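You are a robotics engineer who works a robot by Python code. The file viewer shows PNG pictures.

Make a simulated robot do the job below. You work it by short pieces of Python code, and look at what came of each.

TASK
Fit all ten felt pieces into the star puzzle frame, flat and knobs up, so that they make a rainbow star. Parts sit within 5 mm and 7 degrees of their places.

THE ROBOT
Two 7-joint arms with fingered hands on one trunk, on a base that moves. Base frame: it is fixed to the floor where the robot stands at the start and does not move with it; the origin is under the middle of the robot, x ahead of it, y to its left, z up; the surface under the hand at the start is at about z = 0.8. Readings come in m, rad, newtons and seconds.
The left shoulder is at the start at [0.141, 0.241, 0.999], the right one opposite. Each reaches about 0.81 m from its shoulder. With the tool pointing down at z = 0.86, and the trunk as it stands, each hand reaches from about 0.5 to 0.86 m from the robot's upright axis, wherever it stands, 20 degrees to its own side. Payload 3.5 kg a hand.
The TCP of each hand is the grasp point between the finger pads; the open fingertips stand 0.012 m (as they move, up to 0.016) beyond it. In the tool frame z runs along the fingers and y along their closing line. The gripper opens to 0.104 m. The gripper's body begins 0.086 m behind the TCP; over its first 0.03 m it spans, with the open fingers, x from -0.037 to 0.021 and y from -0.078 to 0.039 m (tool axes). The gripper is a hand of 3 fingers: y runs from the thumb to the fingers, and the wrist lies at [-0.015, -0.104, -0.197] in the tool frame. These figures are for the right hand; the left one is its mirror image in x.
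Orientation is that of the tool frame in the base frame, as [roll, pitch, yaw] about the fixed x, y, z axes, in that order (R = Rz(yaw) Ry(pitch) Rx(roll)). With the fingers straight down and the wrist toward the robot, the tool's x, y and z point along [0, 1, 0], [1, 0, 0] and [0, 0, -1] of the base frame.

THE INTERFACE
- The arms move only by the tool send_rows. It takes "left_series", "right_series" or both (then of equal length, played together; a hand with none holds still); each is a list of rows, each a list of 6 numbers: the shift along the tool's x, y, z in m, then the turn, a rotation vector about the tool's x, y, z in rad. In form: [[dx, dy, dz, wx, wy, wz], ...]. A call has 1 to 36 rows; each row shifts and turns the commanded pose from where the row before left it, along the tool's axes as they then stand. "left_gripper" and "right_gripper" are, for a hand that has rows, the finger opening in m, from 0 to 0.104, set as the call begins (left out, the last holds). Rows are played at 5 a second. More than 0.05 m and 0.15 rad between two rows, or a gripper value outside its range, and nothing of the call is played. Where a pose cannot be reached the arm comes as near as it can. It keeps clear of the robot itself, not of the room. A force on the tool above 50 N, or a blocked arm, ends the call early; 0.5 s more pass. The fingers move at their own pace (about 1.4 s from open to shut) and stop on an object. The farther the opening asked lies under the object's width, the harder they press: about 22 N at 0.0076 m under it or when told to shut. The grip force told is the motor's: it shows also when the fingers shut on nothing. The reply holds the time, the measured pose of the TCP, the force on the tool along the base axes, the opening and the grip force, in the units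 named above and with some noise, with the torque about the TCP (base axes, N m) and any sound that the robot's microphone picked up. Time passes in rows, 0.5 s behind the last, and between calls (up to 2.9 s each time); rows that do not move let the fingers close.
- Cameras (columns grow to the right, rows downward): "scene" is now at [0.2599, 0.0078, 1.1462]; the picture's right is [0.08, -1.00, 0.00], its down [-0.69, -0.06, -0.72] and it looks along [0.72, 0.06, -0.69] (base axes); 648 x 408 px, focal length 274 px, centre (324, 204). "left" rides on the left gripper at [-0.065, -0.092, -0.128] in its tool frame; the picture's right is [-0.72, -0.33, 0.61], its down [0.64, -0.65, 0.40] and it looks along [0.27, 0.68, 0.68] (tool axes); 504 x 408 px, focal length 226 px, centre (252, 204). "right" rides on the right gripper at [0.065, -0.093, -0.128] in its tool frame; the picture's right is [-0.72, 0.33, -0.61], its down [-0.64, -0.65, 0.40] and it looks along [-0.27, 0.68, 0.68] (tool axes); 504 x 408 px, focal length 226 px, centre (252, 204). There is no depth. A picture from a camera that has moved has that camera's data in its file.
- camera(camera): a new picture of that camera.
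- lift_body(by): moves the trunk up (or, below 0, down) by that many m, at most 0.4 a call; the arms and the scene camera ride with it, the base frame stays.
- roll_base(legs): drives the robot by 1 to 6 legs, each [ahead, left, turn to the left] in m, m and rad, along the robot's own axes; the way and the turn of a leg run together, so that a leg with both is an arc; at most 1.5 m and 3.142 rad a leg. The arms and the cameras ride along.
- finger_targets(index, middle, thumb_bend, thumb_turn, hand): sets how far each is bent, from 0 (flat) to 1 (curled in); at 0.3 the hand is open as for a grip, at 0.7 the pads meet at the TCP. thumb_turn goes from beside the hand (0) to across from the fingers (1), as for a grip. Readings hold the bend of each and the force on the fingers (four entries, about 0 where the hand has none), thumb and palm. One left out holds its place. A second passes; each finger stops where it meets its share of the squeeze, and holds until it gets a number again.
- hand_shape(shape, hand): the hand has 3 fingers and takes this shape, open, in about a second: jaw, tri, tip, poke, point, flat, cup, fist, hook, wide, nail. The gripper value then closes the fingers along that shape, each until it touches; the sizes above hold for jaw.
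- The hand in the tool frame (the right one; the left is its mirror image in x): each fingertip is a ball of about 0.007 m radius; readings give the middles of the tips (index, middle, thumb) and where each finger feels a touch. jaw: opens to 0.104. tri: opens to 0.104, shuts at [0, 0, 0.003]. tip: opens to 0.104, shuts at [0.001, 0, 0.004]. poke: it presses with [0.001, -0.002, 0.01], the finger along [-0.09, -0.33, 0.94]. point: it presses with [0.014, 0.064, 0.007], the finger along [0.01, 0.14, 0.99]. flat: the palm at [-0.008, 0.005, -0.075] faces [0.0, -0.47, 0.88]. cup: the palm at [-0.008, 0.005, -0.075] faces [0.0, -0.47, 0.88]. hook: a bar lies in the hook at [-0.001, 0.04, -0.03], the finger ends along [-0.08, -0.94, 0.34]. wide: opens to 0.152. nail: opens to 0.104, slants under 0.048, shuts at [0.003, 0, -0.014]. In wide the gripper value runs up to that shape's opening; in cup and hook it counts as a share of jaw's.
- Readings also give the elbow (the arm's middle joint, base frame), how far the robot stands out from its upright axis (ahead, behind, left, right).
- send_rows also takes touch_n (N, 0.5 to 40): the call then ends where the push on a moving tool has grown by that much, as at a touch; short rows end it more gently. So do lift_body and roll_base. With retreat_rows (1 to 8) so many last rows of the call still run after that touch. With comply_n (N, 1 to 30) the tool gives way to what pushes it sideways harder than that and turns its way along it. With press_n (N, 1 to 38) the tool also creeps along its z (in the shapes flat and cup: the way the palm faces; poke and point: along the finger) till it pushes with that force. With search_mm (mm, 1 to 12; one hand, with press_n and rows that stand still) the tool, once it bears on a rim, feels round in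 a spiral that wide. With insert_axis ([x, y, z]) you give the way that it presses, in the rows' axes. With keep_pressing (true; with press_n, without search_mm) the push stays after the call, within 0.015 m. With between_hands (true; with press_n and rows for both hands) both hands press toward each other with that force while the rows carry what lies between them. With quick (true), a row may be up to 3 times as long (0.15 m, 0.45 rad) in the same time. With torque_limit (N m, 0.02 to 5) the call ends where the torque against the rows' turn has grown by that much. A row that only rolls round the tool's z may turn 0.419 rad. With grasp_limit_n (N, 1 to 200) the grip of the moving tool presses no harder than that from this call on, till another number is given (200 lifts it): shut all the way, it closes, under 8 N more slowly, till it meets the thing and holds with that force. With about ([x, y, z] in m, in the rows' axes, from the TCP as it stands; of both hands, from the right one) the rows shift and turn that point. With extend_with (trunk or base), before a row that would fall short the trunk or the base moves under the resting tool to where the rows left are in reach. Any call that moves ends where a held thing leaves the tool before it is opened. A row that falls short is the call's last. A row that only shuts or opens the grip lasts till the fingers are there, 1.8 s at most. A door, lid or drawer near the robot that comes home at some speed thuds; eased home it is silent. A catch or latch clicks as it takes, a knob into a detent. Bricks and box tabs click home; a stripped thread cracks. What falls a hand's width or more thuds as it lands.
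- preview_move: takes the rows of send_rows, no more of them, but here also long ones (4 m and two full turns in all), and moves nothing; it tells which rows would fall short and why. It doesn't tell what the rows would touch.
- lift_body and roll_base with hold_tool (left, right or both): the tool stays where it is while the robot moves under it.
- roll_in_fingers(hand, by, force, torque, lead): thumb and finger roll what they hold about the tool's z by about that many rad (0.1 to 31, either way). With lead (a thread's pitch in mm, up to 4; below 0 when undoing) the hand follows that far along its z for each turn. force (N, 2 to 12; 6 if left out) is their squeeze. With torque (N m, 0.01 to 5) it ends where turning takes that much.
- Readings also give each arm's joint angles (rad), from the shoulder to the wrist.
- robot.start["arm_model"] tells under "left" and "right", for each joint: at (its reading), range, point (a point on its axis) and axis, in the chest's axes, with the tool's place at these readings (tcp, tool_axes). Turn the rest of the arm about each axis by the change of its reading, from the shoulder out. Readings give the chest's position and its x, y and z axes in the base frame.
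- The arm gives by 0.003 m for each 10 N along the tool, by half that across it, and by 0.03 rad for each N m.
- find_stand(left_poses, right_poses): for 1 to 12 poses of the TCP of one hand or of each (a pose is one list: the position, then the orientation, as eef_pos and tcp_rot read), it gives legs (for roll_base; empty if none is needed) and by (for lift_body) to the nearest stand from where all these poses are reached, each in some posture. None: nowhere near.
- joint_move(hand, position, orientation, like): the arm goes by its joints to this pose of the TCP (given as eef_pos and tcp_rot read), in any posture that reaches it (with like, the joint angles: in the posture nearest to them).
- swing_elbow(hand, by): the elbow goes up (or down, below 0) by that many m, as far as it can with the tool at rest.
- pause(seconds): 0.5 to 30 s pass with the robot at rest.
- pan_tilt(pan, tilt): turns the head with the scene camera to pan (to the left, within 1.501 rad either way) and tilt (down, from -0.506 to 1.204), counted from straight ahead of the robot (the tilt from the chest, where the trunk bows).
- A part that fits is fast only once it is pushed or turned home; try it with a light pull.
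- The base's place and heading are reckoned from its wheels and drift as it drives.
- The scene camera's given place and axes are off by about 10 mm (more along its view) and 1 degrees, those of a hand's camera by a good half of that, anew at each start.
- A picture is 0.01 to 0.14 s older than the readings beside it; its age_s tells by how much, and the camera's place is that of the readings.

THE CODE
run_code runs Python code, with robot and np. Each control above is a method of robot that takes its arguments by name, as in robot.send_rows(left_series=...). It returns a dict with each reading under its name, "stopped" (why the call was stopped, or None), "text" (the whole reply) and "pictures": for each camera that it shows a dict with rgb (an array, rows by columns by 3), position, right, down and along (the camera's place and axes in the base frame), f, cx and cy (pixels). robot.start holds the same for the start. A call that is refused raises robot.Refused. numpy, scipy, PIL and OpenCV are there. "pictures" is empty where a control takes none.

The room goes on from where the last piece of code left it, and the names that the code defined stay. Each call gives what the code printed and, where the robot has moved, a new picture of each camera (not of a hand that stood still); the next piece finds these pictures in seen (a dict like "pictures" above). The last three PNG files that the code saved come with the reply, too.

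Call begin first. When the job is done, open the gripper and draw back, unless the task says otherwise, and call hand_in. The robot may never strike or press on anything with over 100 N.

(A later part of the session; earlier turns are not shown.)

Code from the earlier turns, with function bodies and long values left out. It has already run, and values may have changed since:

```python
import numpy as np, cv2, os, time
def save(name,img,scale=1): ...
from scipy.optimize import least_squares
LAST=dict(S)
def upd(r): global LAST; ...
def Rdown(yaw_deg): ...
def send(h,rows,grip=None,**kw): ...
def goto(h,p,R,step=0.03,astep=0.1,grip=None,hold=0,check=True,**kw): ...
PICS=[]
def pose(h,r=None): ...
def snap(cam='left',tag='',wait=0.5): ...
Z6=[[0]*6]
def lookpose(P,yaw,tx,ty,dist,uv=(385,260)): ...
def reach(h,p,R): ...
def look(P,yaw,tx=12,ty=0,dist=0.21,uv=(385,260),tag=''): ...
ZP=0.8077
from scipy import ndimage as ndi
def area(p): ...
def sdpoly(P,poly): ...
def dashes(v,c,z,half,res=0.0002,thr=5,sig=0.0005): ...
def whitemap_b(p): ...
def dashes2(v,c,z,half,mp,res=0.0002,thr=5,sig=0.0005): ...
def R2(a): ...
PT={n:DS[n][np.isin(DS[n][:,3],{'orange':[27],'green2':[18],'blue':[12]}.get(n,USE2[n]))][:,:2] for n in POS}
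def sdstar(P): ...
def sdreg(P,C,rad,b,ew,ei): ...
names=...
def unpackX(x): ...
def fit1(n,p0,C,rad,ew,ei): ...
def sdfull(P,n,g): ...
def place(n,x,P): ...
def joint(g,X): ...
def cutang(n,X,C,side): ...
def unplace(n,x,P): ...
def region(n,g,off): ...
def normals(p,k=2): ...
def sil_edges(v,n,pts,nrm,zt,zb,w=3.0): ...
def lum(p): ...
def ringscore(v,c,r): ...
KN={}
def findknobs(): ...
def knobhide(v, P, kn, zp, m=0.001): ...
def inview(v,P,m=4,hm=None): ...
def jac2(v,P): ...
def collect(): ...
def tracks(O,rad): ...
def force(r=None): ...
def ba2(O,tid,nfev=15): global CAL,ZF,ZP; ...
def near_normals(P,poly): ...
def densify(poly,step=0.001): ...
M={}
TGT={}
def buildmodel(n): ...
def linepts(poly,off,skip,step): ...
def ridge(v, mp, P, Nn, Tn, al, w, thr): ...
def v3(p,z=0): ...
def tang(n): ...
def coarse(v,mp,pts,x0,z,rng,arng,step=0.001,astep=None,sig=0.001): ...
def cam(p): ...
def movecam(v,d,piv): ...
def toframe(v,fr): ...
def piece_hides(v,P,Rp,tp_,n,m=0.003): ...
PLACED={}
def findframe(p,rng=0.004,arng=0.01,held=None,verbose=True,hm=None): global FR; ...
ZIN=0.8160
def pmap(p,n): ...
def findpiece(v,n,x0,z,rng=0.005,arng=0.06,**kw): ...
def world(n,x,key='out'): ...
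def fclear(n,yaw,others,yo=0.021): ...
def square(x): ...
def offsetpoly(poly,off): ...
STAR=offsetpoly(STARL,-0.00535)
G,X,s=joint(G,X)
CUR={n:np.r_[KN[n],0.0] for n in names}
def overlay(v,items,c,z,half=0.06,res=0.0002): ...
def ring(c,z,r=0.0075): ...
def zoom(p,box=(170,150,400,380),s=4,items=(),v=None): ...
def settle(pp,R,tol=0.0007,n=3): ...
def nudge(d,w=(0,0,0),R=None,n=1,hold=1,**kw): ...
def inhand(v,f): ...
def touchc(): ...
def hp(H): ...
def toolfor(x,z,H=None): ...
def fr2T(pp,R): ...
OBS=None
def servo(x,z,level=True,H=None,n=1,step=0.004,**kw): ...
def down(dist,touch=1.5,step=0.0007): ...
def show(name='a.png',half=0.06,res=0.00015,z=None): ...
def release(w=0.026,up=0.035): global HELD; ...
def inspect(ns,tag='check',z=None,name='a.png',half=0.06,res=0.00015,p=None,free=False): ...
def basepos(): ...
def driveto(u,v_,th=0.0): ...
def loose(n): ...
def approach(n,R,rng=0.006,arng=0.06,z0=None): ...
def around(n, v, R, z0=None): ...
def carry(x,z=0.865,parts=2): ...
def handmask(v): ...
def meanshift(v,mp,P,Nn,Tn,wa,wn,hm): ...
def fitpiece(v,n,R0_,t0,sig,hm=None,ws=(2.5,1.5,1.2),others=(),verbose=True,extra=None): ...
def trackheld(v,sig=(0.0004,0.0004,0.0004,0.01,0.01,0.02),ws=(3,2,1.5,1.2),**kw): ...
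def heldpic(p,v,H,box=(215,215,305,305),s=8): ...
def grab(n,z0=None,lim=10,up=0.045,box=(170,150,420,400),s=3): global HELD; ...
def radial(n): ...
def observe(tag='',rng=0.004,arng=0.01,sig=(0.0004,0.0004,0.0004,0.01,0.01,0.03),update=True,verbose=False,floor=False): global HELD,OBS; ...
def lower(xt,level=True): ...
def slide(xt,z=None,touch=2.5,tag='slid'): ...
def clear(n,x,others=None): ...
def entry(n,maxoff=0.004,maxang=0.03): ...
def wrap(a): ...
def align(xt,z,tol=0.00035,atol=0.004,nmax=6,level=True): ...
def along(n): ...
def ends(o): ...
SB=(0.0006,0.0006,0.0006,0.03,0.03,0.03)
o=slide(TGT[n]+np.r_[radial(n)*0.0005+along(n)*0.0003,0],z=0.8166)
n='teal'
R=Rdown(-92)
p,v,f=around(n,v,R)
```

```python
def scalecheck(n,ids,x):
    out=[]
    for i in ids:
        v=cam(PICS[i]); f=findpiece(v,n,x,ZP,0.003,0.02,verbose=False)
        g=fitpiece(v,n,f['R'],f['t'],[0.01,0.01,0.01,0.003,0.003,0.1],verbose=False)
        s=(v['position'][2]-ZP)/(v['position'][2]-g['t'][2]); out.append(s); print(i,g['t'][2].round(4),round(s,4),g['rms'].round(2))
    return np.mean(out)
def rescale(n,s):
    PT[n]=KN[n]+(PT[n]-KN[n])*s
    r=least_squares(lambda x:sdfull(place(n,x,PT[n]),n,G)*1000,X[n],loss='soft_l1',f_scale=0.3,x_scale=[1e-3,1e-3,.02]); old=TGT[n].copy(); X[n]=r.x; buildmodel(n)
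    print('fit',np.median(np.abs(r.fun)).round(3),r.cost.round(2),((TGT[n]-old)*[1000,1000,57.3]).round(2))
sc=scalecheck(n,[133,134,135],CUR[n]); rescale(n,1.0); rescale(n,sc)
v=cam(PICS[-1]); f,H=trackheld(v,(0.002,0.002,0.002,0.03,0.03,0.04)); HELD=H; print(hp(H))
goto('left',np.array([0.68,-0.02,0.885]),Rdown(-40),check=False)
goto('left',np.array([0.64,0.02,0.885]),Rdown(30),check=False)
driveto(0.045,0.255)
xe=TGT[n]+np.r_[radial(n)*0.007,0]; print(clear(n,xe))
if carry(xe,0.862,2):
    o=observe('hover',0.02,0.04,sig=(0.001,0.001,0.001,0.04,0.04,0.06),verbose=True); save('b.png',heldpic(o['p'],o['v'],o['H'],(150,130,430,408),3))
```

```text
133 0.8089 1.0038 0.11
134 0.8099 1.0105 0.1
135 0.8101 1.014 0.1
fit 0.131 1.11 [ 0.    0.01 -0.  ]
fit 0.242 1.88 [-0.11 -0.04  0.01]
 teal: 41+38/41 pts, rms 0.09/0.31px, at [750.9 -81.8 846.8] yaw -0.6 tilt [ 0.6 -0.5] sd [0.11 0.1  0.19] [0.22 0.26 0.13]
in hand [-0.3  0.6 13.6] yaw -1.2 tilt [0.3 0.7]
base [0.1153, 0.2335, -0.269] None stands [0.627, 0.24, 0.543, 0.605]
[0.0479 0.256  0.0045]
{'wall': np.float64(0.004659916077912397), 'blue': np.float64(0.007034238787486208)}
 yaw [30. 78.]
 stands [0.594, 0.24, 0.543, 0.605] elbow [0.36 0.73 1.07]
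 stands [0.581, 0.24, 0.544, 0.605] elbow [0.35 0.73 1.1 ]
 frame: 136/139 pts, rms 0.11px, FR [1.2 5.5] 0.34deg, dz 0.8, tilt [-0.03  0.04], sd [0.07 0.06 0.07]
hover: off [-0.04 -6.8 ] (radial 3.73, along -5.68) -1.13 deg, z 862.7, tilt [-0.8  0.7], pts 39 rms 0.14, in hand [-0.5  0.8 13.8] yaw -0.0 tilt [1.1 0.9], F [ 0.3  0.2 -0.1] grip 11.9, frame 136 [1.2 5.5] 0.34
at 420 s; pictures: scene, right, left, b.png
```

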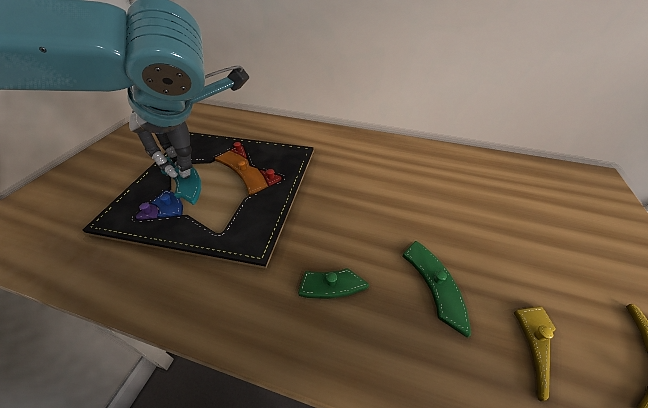

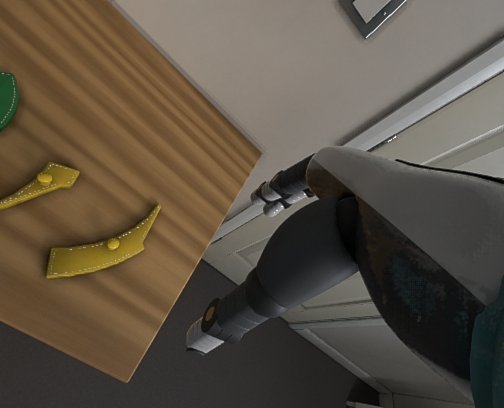

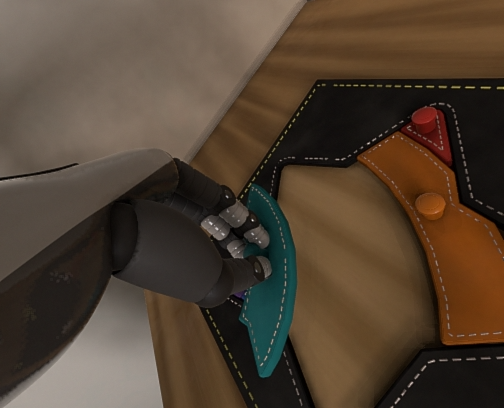

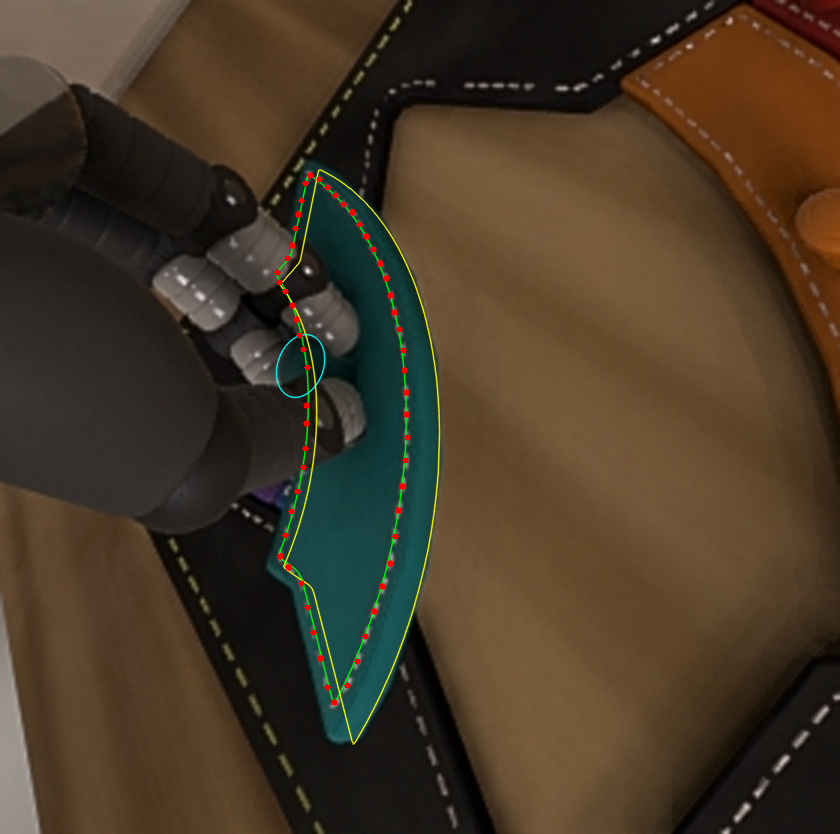

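```python
servo(xe,0.84); o=observe('mid')
servo(xe,0.826); o=observe('low'); ends(o)
down(0.013,touch=2); o=observe('touch',sig=SB); ends(o)
for k in range(2):
    nudge([0,0,-0.0005]); upd(robot.pause(seconds=1.0)); print(force().round(2)); o=observe('press',sig=SB)
    if force()[2]>1.2: break
```

```text
mid: off [ 6.41 -5.23] (radial 8.23, along -0.81) 0.50 deg, z 840.5, tilt [-0.5 -0.5], pts 40 rms 0.16, in hand [-0.9  0.3 13.8] yaw -0.7 tilt [1.6 0.5], F [-0.5 -0.5 -0.1] grip 12.0, frame 125 [-0.1  6.1] 0.29
low: off [ 5.69 -3.82] (radial 6.86, along -0.03) 0.00 deg, z 825.5, tilt [-0.3  0.2], pts 40 rms 0.13, in hand [-0.9  0.3 13.8] yaw -0.6 tilt [1.8 0.5], F [ 0.5 -0.2 -0.1] grip 12.1, frame 137 [-0.7  6.2] 0.38
   bottom z: left end 817.5, right end 817.4, min 817.3 max 817.6; wall gap left 7.83 right 7.80
 down: stopped in row 17 (left hand): the force
touch: off [ 5.49 -2.75] (radial 6.09, along 0.74) 0.71 deg, z 816.0, tilt [0.7 0. ], pts 39 rms 0.16, in hand [-0.3  0.9 13.3] yaw -1.3 tilt [0.7 0.6], F [ 0.2 -0.4  0.6] grip 12.6, frame 140 [0.9 6.4] 0.38
   bottom z: left end 807.6, right end 808.5, min 807.6 max 808.6; wall gap left 5.96 right 7.77
[ 0.78 -0.2   2.  ]
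press: off [ 5.15 -2.19] (radial 5.50, along 1.02) 0.40 deg, z 815.6, tilt [0.6 0.1], pts 39 rms 0.17, in hand [-0.1  0.6 13.5] yaw -1.0 tilt [0.8 0.6], F [-0.4  0.6  2.7] grip 11.8, frame 141 [0. 6.] 0.27
at 431 s; pictures: scene, left
```

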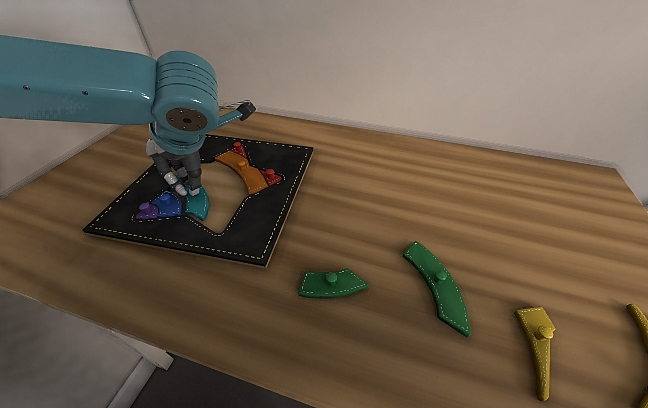

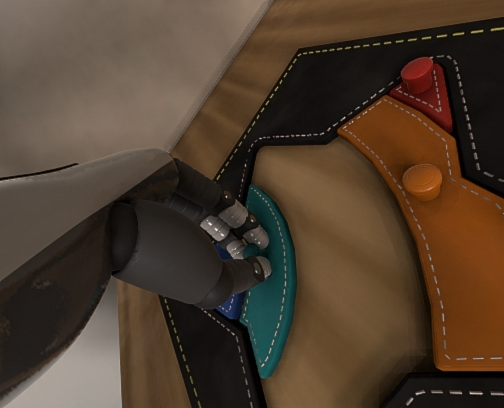

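```python
def release(w=0.024,up=0.035):
    global HELD
    n=HELD[0]; R=pose('left')[1]; u=(R.T@np.array([0,0,0.0005])).tolist()+[0,0,0]
    r=send('left',Z6*2+[u,u]+Z6*2,grip=w); print(' opened',r['left_width'],force().round(1),r['left_finger forces'])
    nudge([0,0,up],n=int(up/0.005),hold=0); PLACED[n]=OBS['x'].copy(); HELD=None
o=slide(TGT[n]+np.r_[radial(n)*0.002,0],z=0.8166); ends(o)
o=slide(TGT[n]-np.r_[radial(n)*0.0007,0],z=0.8164); ends(o)
if o['e'][:2]@radial(n)>0.0001 or abs(o['e'][2])>0.008: o=slide(TGT[n]-np.r_[radial(n)*0.0007,0],z=0.8164); ends(o)
release()
pp,Rn,d=lookpose(np.r_[0.56,0.62,ZIN],45,8,0,0.22,(375,235))
goto('left',pp,Rn,grip=0.03,hold=1,check=False)
v=inspect(['purple','blue','teal'],half=0.08,res=0.0002)
```

```text
slid: off [ 1.01 -1.21] (radial 1.51, along -0.45) -1.58 deg, z 816.1, tilt [0.2 0.6], pts 40 rms 0.13, in hand [-0.1  0.5 13.4] yaw 0.4 tilt [1.3 1.1], F [ 1.1 -0.5  0.5] grip 12.3, frame 140 [-0.2  5.4] 0.28
   bottom z: left end 807.4, right end 808.7, min 807.2 max 808.8; wall gap left 4.17 right 0.68
slid: off [-0.43  0.79] (radial -0.79, along 0.42) 0.07 deg, z 816.1, tilt [0.  0.7], pts 41 rms 0.15, in hand [-0.1  0.6 13.4] yaw 0.3 tilt [1.5 1.2], F [ 0.7 -0.2 -0.4] grip 11.8, frame 136 [0.3 5.7] 0.31
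   bottom z: left end 807.4, right end 808.8, min 807.2 max 808.9; wall gap left 0.34 right 0.69
 opened 0.0256 [0.1 0.2 1.7] [0.0, 0.1, 0.0, 0.1, 0.0, 0.1]
 frame: 190/190 pts, rms 0.08px, FR [-0.4  5.7] 0.38deg, dz 0.8, tilt [ 0.   -0.05], sd [0.07 0.09 0.11]
purple: off [-0.34  0.78] mm 1.12 deg, pts 11 sd [0.09 0.12] | free fit z 814.7+-1.6 tilt [-0.6  1.2]+-[2.3 2.3]
blue: off [0.26 0.85] mm 0.13 deg, pts 34 sd [0.05 0.05] | free fit z 816.1+-0.6 tilt [-0.9  0.6]+-[1.  0.9]
teal: off [ 0.29 -0.12] mm -0.58 deg, pts 55 sd [0.04 0.05] | free fit z 814.9+-0.3 tilt [0.4 0.6]+-[0.5 0.7]
at 441 s; pictures: scene, left, a.png
```

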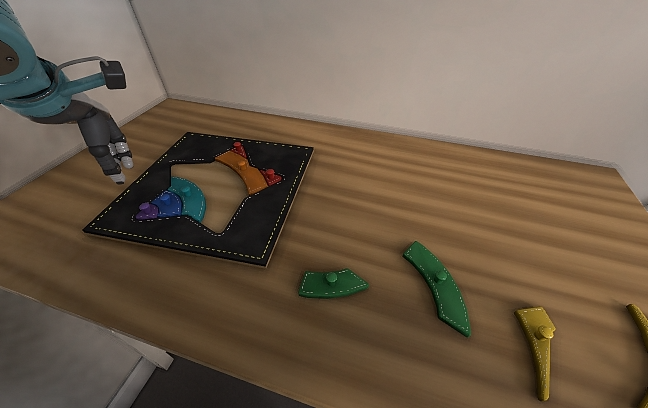

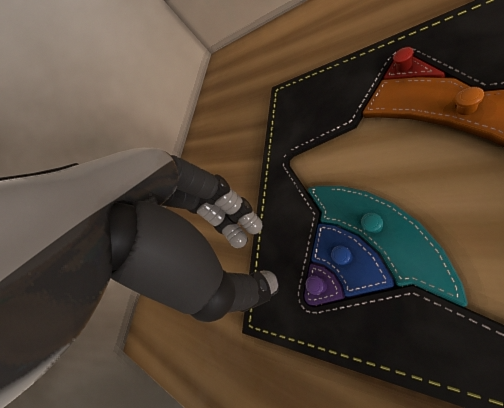

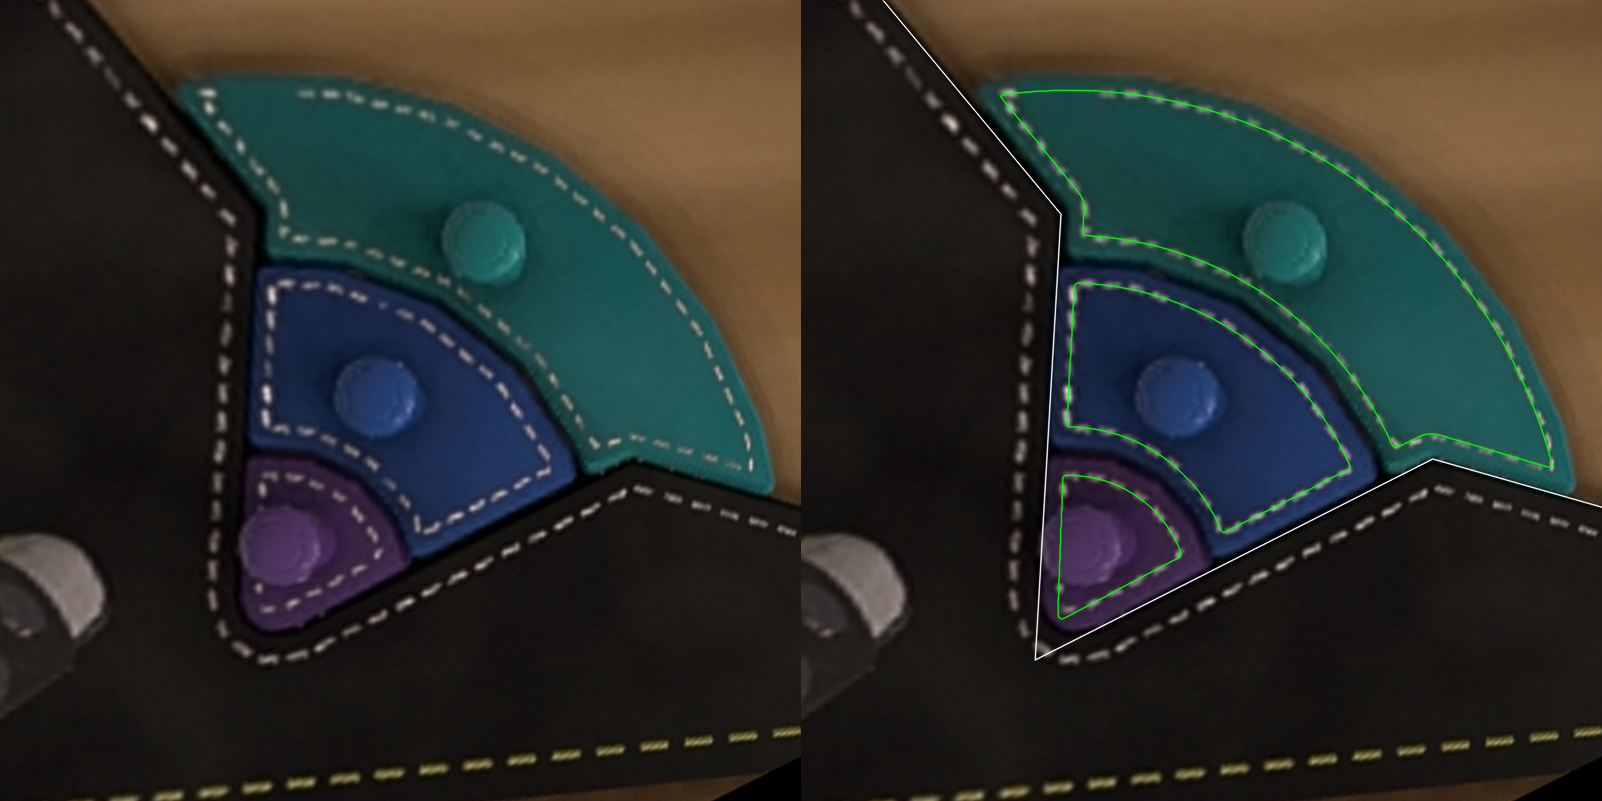

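```python
rescale('teal',0.995); v=inspect(['teal'],p=PICS[-1],name=None)
goto('left',np.array([0.60,0.46,0.91]),Rdown(10),check=False)
driveto(-0.04,-0.16)
n='yellow2'; CUR[n]=loose(n)
p=look([*CUR[n][:2],0.81],-30,12,dist=0.23,uv=(375,250),tag='yellow2 top'); v=cam(p)
f=findpiece(v,n,CUR[n],ZP,0.015,0.04); CUR[n]=f['x']
save('b.png',overlay(v,[(v3(world(n,f['x'],'st'),ZP),(0,255,0)),(v3(world(n,f['x'],'out'),ZP),(0,255,255)),(ring(f['x'],ZP+0.0142),(255,0,255))],f['x'][:2]+[0.015,0],ZP,0.1,0.0002))
R=Rdown(5); print(reach('left',np.r_[CUR[n][:2],0.83],R))
```

```text
fit 0.158 1.27 [ 0.05 -0.01  0.  ]
 frame: 190/190 pts, rms 0.08px, FR [-0.4  5.7] 0.38deg, dz 0.8, tilt [ 0.   -0.05], sd [0.07 0.09 0.11]
teal: off [ 0.17 -0.28] mm -0.57 deg, pts 55 sd [0.04 0.05] | free fit z 815.8+-0.3 tilt [0.3 0.7]+-[0.5 0.7]
base [-0.0772, -0.1406, -0.268] None stands [0.616, 0.24, 0.52, 0.605]
[-0.0364 -0.1562  0.0055]
146 yellow2 top -30 [ 0.541 -0.025  0.894] [-0.0647 -0.0909 -0.13  ] [-0.21  0.08 -0.03] [0.646, 0.24, 0.471, 0.605]
 yellow2: 71+64/74 pts, rms 0.22/0.53px, at [478.4 -65.  808.2] yaw 0.5 tilt [-0.  0.] sd [0.05 0.04 0.01] [0.01 0.01 0.04]
(True, 'every row is in reach')
at 448 s; pictures: scene, right, left, b.png
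```

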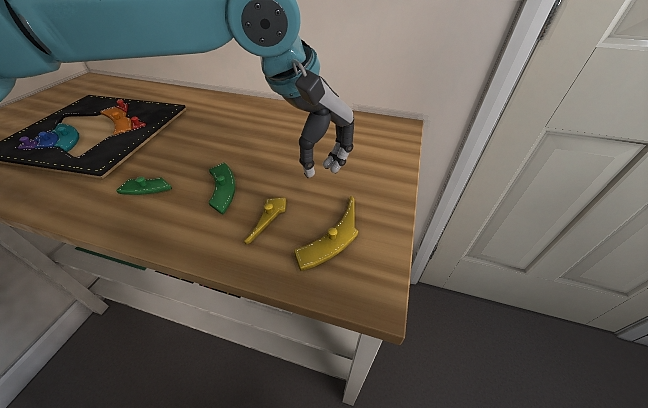

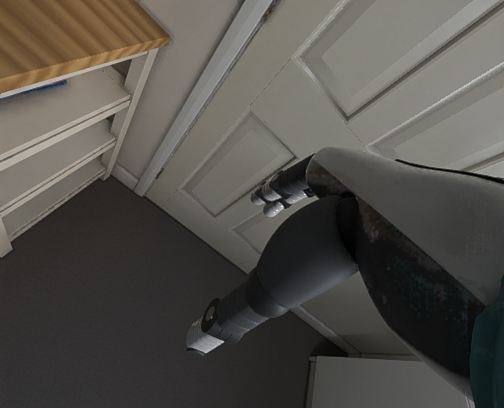

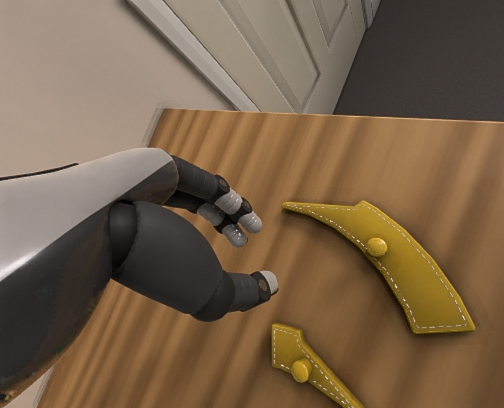

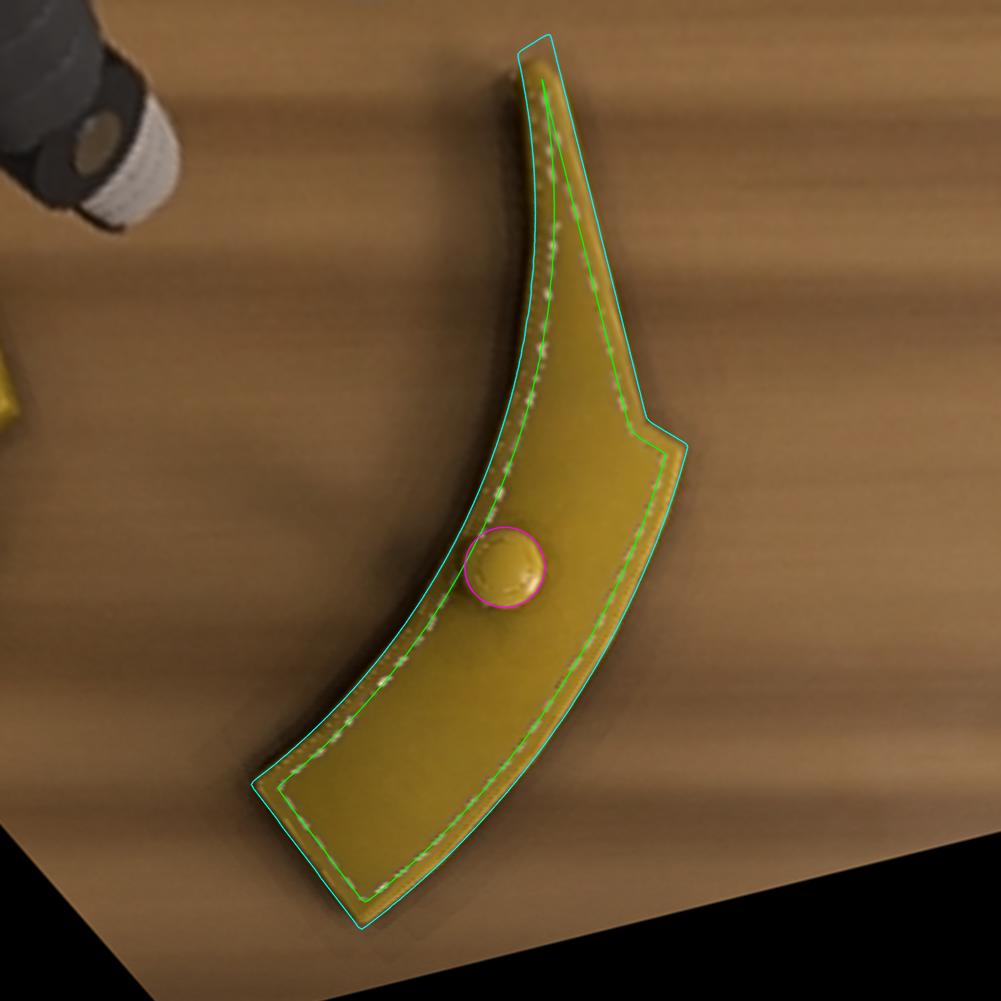

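```python
p,v,f=approach(n,R); p,v,f=around(n,v,R); print(LAST['stands out'])
grab(n,box=(150,110,450,408),s=2.5,lim=12,up=0.04)
```

```text
yellow2: 62+60/66 pts, rms 0.20/0.45px, at [478.3 -65.3 808.2] yaw 0.5 tilt [-0.  0.] sd [0.05 0.04 0.01] [0.01 0.01 0.05]
 yellow2: 47+41/49 pts, rms 0.21/0.46px, at [478.9 -66.1 808.2] yaw 0.3 tilt [-0.  0.] sd [0.05 0.04 0.01] [0.01 0.01 0.05]
 knob off centre (tool axes, mm) [ 1.4  0.6 14.7] F [ 0.8 -0.1 -0.5] [0.1, 0.0, 0.0, 0.0, 0.0, 0.1]
[0.579, 0.24, 0.431, 0.605]
 width 0.0068 force 9.0 touch [ 0.0016 -0.0007  0.007   0.0026  0.0036  0.003 ] [2.3, 5.1, 0.0, 0.1, 6.8, 0.0] F [-1.6  0.1 -0.1]
 yellow2: 56+53/58 pts, rms 0.16/0.40px, at [479.1 -65.7 809.1] yaw 2.4 tilt [0.  0.7] sd [0.07 0.09 0.14] [0.17 0.15 0.09]
  in hand [ 1.8 -0.3 13.9] yaw 92.5 tilt [0.7 0. ]
 yellow2: 57+55/59 pts, rms 0.17/0.43px, at [479.3 -65.1 849.7] yaw 1.3 tilt [1.1 2.1] sd [0.06 0.09 0.14] [0.17 0.15 0.1 ]
  in hand [ 1.5 -0.3 13.8] yaw 93.5 tilt [2.  1.1] [ 0.0016 -0.0002  0.0066  0.003   0.0047  0.0028]
at 461 s; pictures: scene, left, a.png
```

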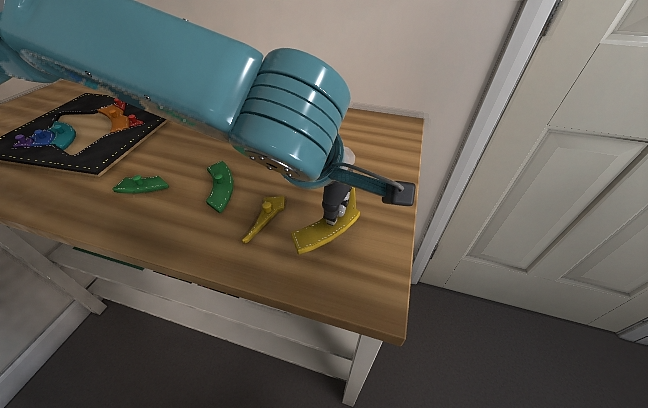

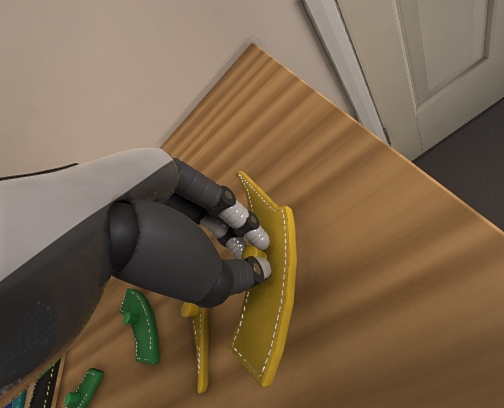

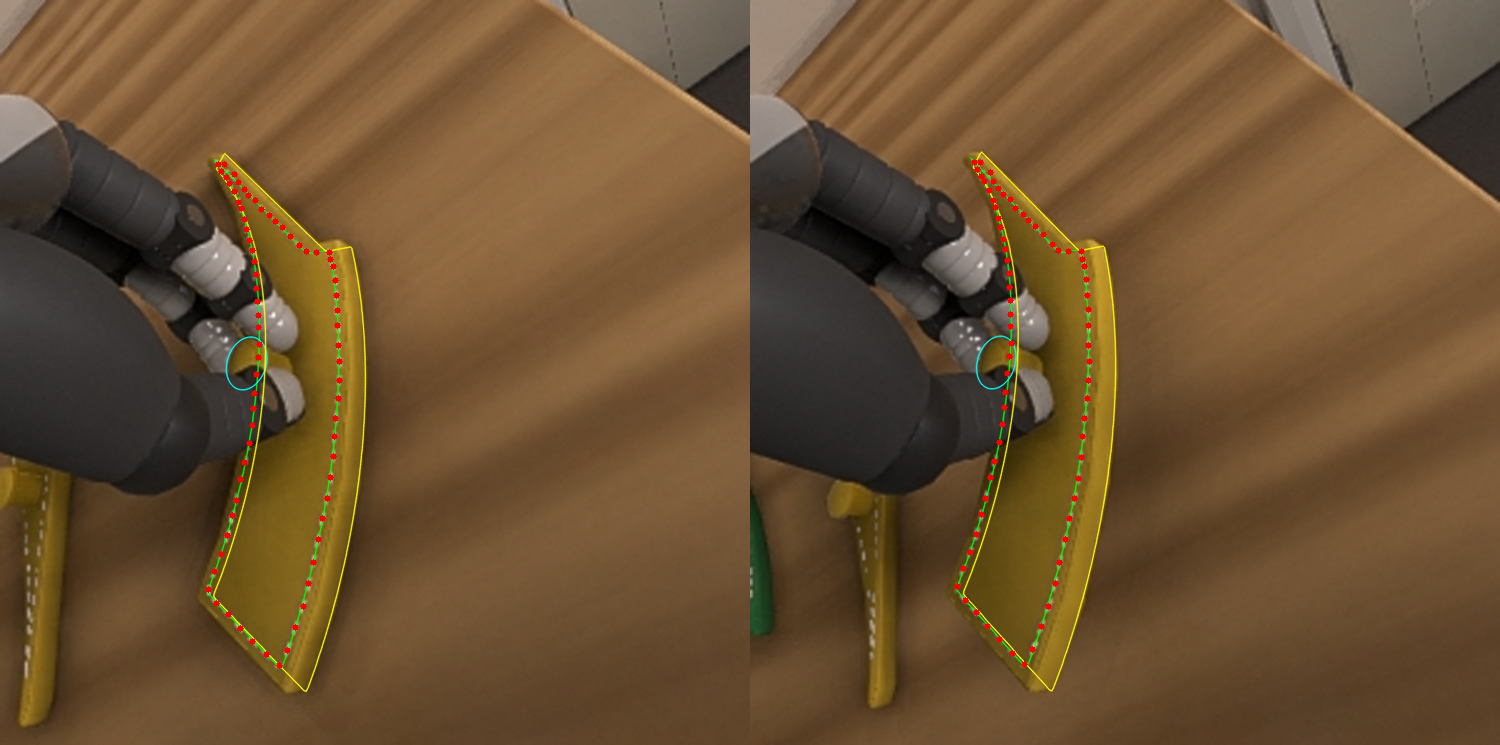

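```python
rt=0.0068; ER=offsetpoly(STAR,-rt)
def roundstar():
    pts=[]
    for k in range(10):
        if k%2==0: pts.append(STAR[k][None]); continue
        t0=STAR[k]-STAR[k-1]; t1=STAR[(k+1)%10]-STAR[k]
        a0=np.arctan2(-t0[0],t0[1]); a1=np.arctan2(-t1[0],t1[1]); a1=a0+(a1-a0)%(2*np.pi)
        a=np.linspace(a0,a1,10); pts.append(ER[k]+rt*np.c_[np.cos(a),np.sin(a)])
    return np.vstack(pts)
STARR=roundstar()
gx2=np.arange(0.44,0.80,0.0005); gy2=np.arange(0.42,0.78,0.0005); GX2,GY2=np.meshgrid(gx2,gy2,indexing='ij')
SDR=np.concatenate([sdpoly(c,STARR) for c in np.array_split(np.c_[GX2.ravel(),GY2.ravel()],40)]).reshape(GX2.shape)
def sdstar(P): return ndi.map_coordinates(SDR,[(P[:,0]-0.44)/0.0005,(P[:,1]-0.42)/0.0005],order=1,mode='nearest')
for k in names: M[k]['out']=unplace(k,X[k],region(k,G,0.0038))-KN[k]
def clear(n,x):
    P=world(n,x)[::2]; c={'wall':-sdstar(P).max()}
    for k,xk in PLACED.items():
        if k!=n and np.linalg.norm(xk[:2]-x[:2])<0.16:
            d=sdpoly(P,world(k,xk)[::2]).min()
            if d<0.01: c[k]=d
    return c
xe=entry(n,0.007,0.05)
goto('left',np.array([0.55,0.05,0.89]),Rdown(45),check=False)
driveto(0.05,0.255)
if carry(xe,0.864,2):
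    o=observe('hover',0.02,0.04,sig=(0.001,0.001,0.001,0.04,0.04,0.06),verbose=True); save('b.png',heldpic(o['p'],o['v'],o['H'],(150,110,450,408),3))
```

```text
entry [-5.44 -4.41 -2.47] {'wall': np.float64(3.85), 'orange': np.float64(4.12)}
base [0.1162, 0.2289, -0.279] None stands [0.634, 0.24, 0.456, 0.605]
[ 0.0501  0.2518 -0.0055]
 yaw [44. 99.]
 stands [0.641, 0.24, 0.466, 0.605] elbow [0.42 0.64 1.12]
 stands [0.696, 0.24, 0.484, 0.605] elbow [0.42 0.65 1.11]
 frame: 131/136 pts, rms 0.11px, FR [2.1 3.5] 0.42deg, dz 0.6, tilt [-0.15 -0.05], sd [0.06 0.08 0.09]
hover: off [-8.49 -2.5 ] (radial -7.05, along -5.35) -1.93 deg, z 866.7, tilt [0.9 0. ], pts 49 rms 0.22, in hand [ 1.4 -0.5 13.5] yaw 92.8 tilt [1.1 1. ], F [-0.  -0.3  0.4] grip 8.4, frame 131 [2.1 3.5] 0.42
at 470 s; pictures: scene, right, left, b.png
```

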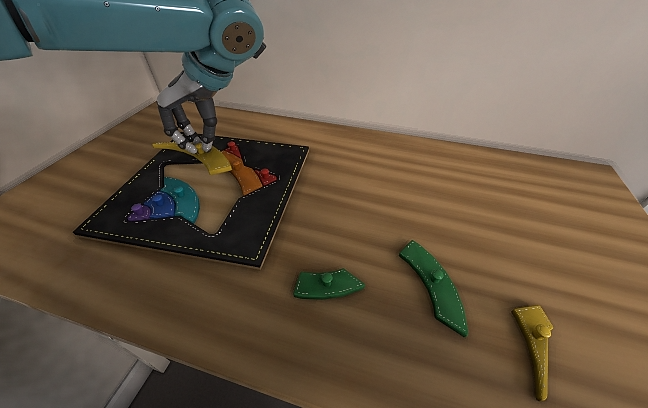

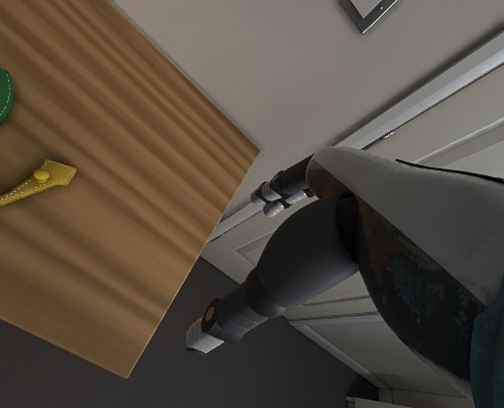

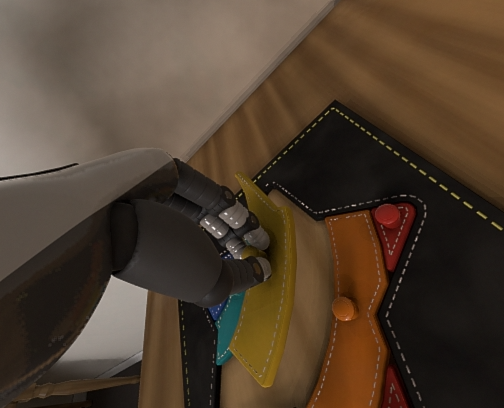

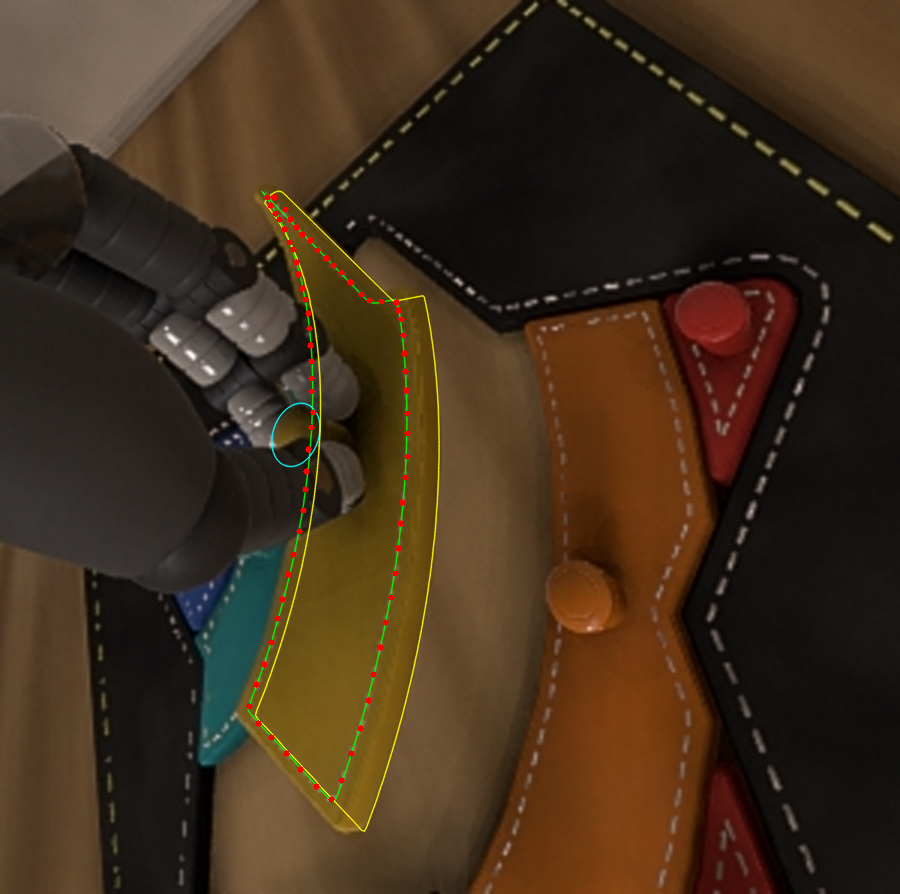

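```python
servo(xe,0.84); o=observe('mid',sig=SB)
o=align(xe,0.826,tol=0.001,atol=0.008,nmax=3); ends(o)
down(0.013,touch=2); o=observe('touch',sig=SB); ends(o); print(clear(n,o['x']))
if o['t'][2]<0.818 and np.abs(o['R'][:2,2]).max()<0.02:
    zf=o['t'][2]
    o=slide(TGT[n]+(xe-TGT[n])*0.25,z=zf+0.0005); ends(o); print(clear(n,o['x']))
show(half=0.11,res=0.00022)
```

```text
mid: off [-5.64 -4.45] (radial -3.70, along -6.16) -2.34 deg, z 840.5, tilt [-0.4  0.6], pts 49 rms 0.19, in hand [ 1.3 -0.5 13.6] yaw 92.8 tilt [1.3 1.3], F [0.6 0.5 0.1] grip 7.9, frame 132 [2.5 3.4] 0.53
align0: off [-5.82 -4.7 ] (radial -3.77, along -6.46) -2.35 deg, z 825.3, tilt [ 0.  -0.3], pts 48 rms 0.18, in hand [ 1.4 -0.5 13.6] yaw 92.9 tilt [1.3 1.2], F [ 1.   0.8 -0.1] grip 8.6, frame 132 [3. 3.] 0.39
   bottom z: left end 817.8, right end 817.1, min 817.0 max 817.8; wall gap left 3.69 right 23.22
 down: stopped in row 15 (left hand): the force
touch: off [-5.49 -4.21] (radial -3.64, along -5.88) -2.23 deg, z 816.8, tilt [-0.1  0.4], pts 52 rms 0.20, in hand [ 1.4 -0.1 13.7] yaw 92.8 tilt [1.4 1.8], F [-0.7  0.4  0.3] grip 8.2, frame 136 [1.5 4.5] 0.41
   bottom z: left end 808.2, right end 809.2, min 808.2 max 809.3; wall gap left 3.46 right 23.80
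{'wall': np.float64(0.003409501515485017), 'orange': np.float64(0.004032642258775527)}
STOPPED: stopped in row 5 (left hand): the force on the tool changed by as much as was asked; the commanded pose now lies on the row's line, as far along as the tool got
slid: off [-2.76 -2.25] (radial -1.78, along -3.08) -2.03 deg, z 816.7, tilt [-0.1  0.1], pts 48 rms 0.19, in hand [ 1.2 -0.1 13.8] yaw 93.6 tilt [1.4 1.6], F [0.1 0.4 2. ] grip 8.0, frame 135 [2.6 4.1] 0.44
   bottom z: left end 808.6, right end 808.8, min 808.6 max 808.8; wall gap left 1.28 right 27.01
{'wall': np.float64(0.001287119109764544), 'orange': np.float64(0.003241048919500653)}
at 480 s; pictures: scene, left, a.png
```

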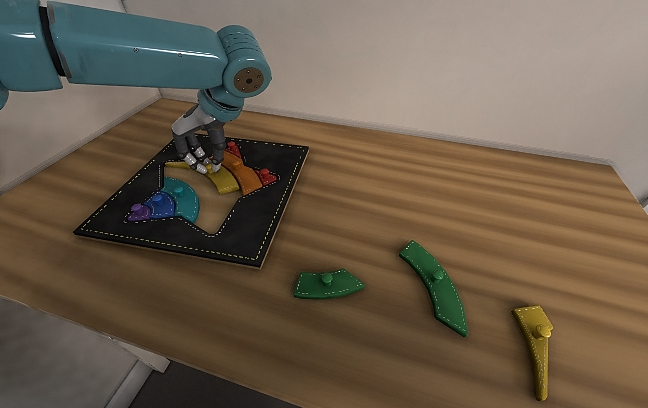

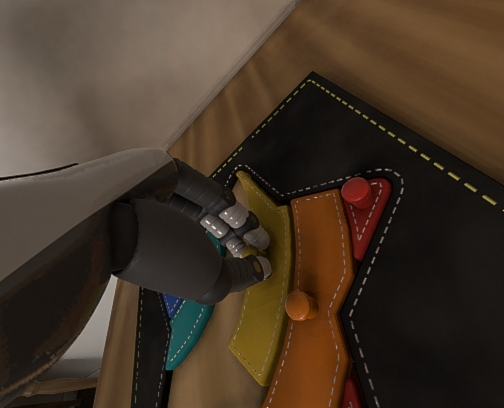

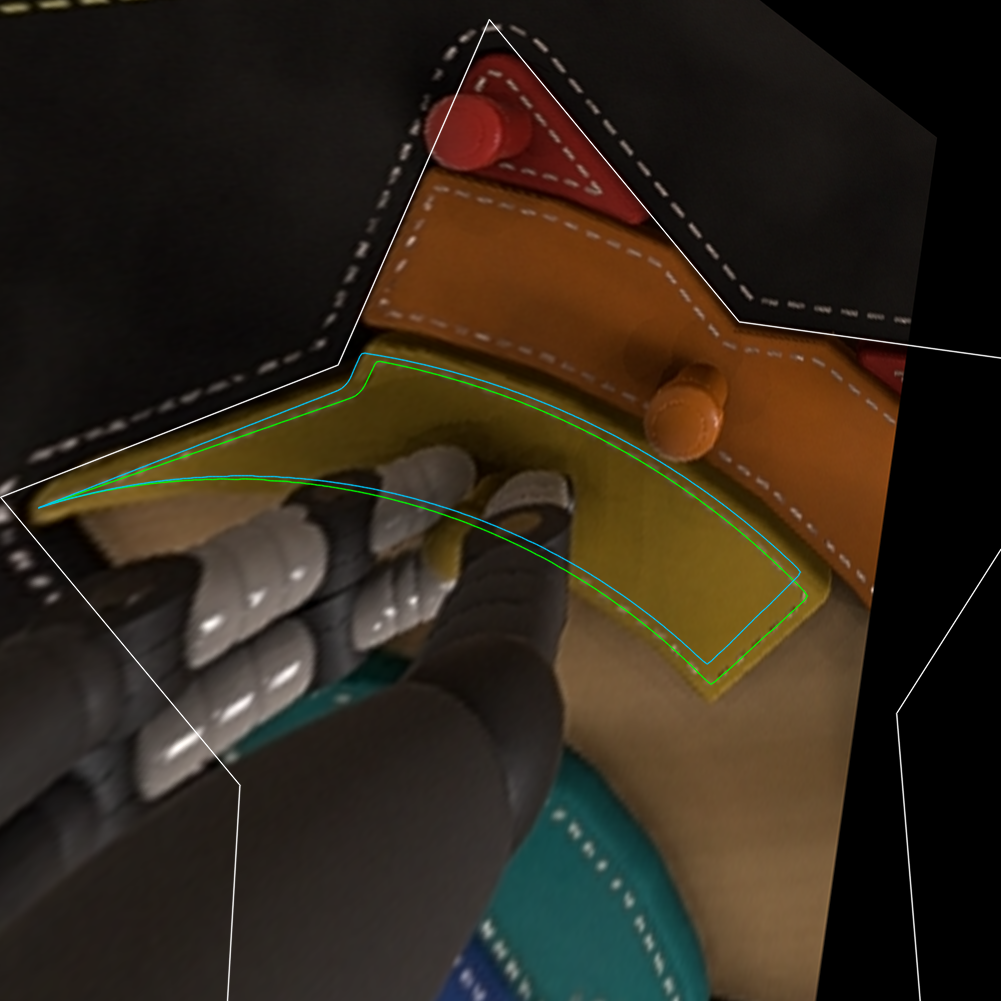

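```python
xt=TGT[n]+np.r_[0.0006,0.0,0.0]; print(clear(n,xt))
nudge([0,0,0.0008]); o=observe('up',sig=SB)
o=slide(TGT[n]+np.r_[-0.0005,-0.0005,0],z=0.8176); ends(o)
for k in range(3):
    o=slide(xt,z=0.8174); ends(o); print(clear(n,o['x']))
    if np.linalg.norm(o['x'][:2]-xt[:2])<0.0005 and abs(o['e'][2])<0.006: break
```

```text
{'wall': np.float64(0.0006592876845386584), 'orange': np.float64(0.0004572901444217523)}
up: off [-2.48 -2.36] (radial -1.48, along -3.08) -2.28 deg, z 816.8, tilt [-0.2  0.3], pts 50 rms 0.18, in hand [ 0.7 -0.2 13.5] yaw 93.8 tilt [1.6 1.8], F [-0.6  0.2  0.5] grip 7.9, frame 134 [2.5 4.2] 0.41
slid: off [-1.31 -0.14] (radial -1.18, along -0.59) -1.01 deg, z 817.4, tilt [-0.3  0.6], pts 51 rms 0.18, in hand [ 0.8 -0.2 13.7] yaw 94.8 tilt [1.6 2.1], F [-0.4  0.7 -0.2] grip 8.7, frame 130 [2.9 3.4] 0.40
   bottom z: left end 808.5, right end 809.9, min 808.3 max 810.0; wall gap left 0.82 right 29.91
slid: off [0.26 0.28] (radial 0.14, along 0.36) -0.11 deg, z 818.3, tilt [-0.4  0.7], pts 53 rms 0.19, in hand [ 0.8 -0.3 13.7] yaw 94.8 tilt [1.7 2.2], F [ 0.8 -0.3 -0.1] grip 8.9, frame 136 [2.2 4.4] 0.49
   bottom z: left end 809.1, right end 810.9, min 809.0 max 811.1; wall gap left 0.67 right 31.45
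{'wall': np.float64(0.000697228739439066), 'orange': np.float64(0.0010232183214172348)}
at 484 s; pictures: scene, left
```

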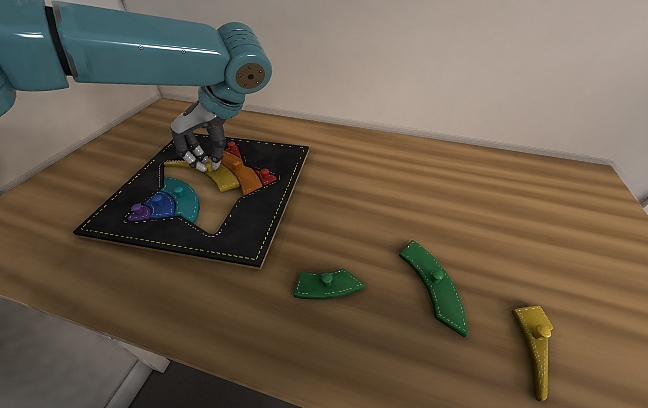

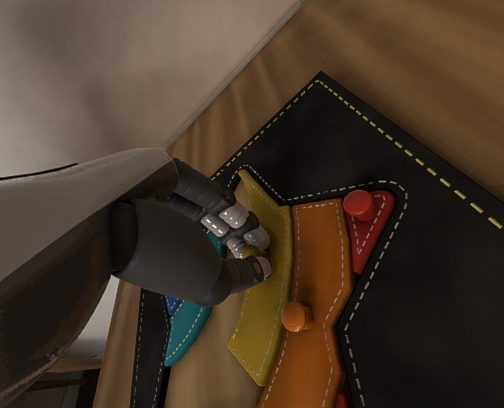

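```python
o=slide(TGT[n]+np.r_[0.0008,0.0002,0.002],z=0.8168,tag='set')
send('left',Z6*6,grip=0.0,grasp_limit_n=3); o=observe('soft',sig=SB); print(LAST['left_width'],LAST['left_finger forces'])
release()
pp,Rn,d=lookpose(np.r_[0.64,0.62,ZIN],90,6,0,0.25,(375,235))
goto('left',pp,Rn,grip=0.03,hold=1,check=False)
v=inspect(['teal','orange','yellow2'],half=0.12,res=0.0003)
```

```text
set: off [ 1.21 -0.08] (radial 1.16, along 0.35) 1.06 deg, z 817.0, tilt [-0.4  0.3], pts 50 rms 0.20, in hand [ 1.1 -0.3 13.4] yaw 94.1 tilt [1.7 1.8], F [-2.2 -1.5  0.8] grip 8.9, frame 137 [1.9 3. ] 0.44
soft: off [1.19 0.01] (radial 1.11, along 0.43) 1.18 deg, z 816.7, tilt [0.  0.2], pts 50 rms 0.21, in hand [ 1.3 -0.4 13.9] yaw 93.9 tilt [1.3 1.6], F [-0.1  0.4  1.6] grip 3.1, frame 138 [1.9 2.7] 0.57
0.0054 [1.7, 4.2, 0.1, 0.1, 3.5, 0.0]
 opened 0.0244 [-0.6  0.  -0.3] [0.0, 0.0, 0.0, 0.0, 0.1, 0.0]
 frame: 147/147 pts, rms 0.10px, FR [2.1 4.2] 0.52deg, dz 0.6, tilt [ 0.05 -0.09], sd [0.14 0.13 0.09]
teal: off [-0.11 -0.21] mm -0.58 deg, pts 53 sd [0.05 0.06] | free fit z 815.0+-0.4 tilt [ 1.5 -0.1]+-[0.5 0.6]
orange: off [ 0.72 -0.3 ] mm 0.35 deg, pts 53 sd [0.04 0.05] | free fit z 816.9+-0.2 tilt [-0.5  1.5]+-[0.4 0.5]
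yellow2: off [1.21 0.11] mm 0.96 deg, pts 71 sd [0.03 0.05] | free fit z 816.3+-0.3 tilt [ 1. -0.]+-[0.3 0.8]
at 493 s; pictures: scene, left, a.png
```

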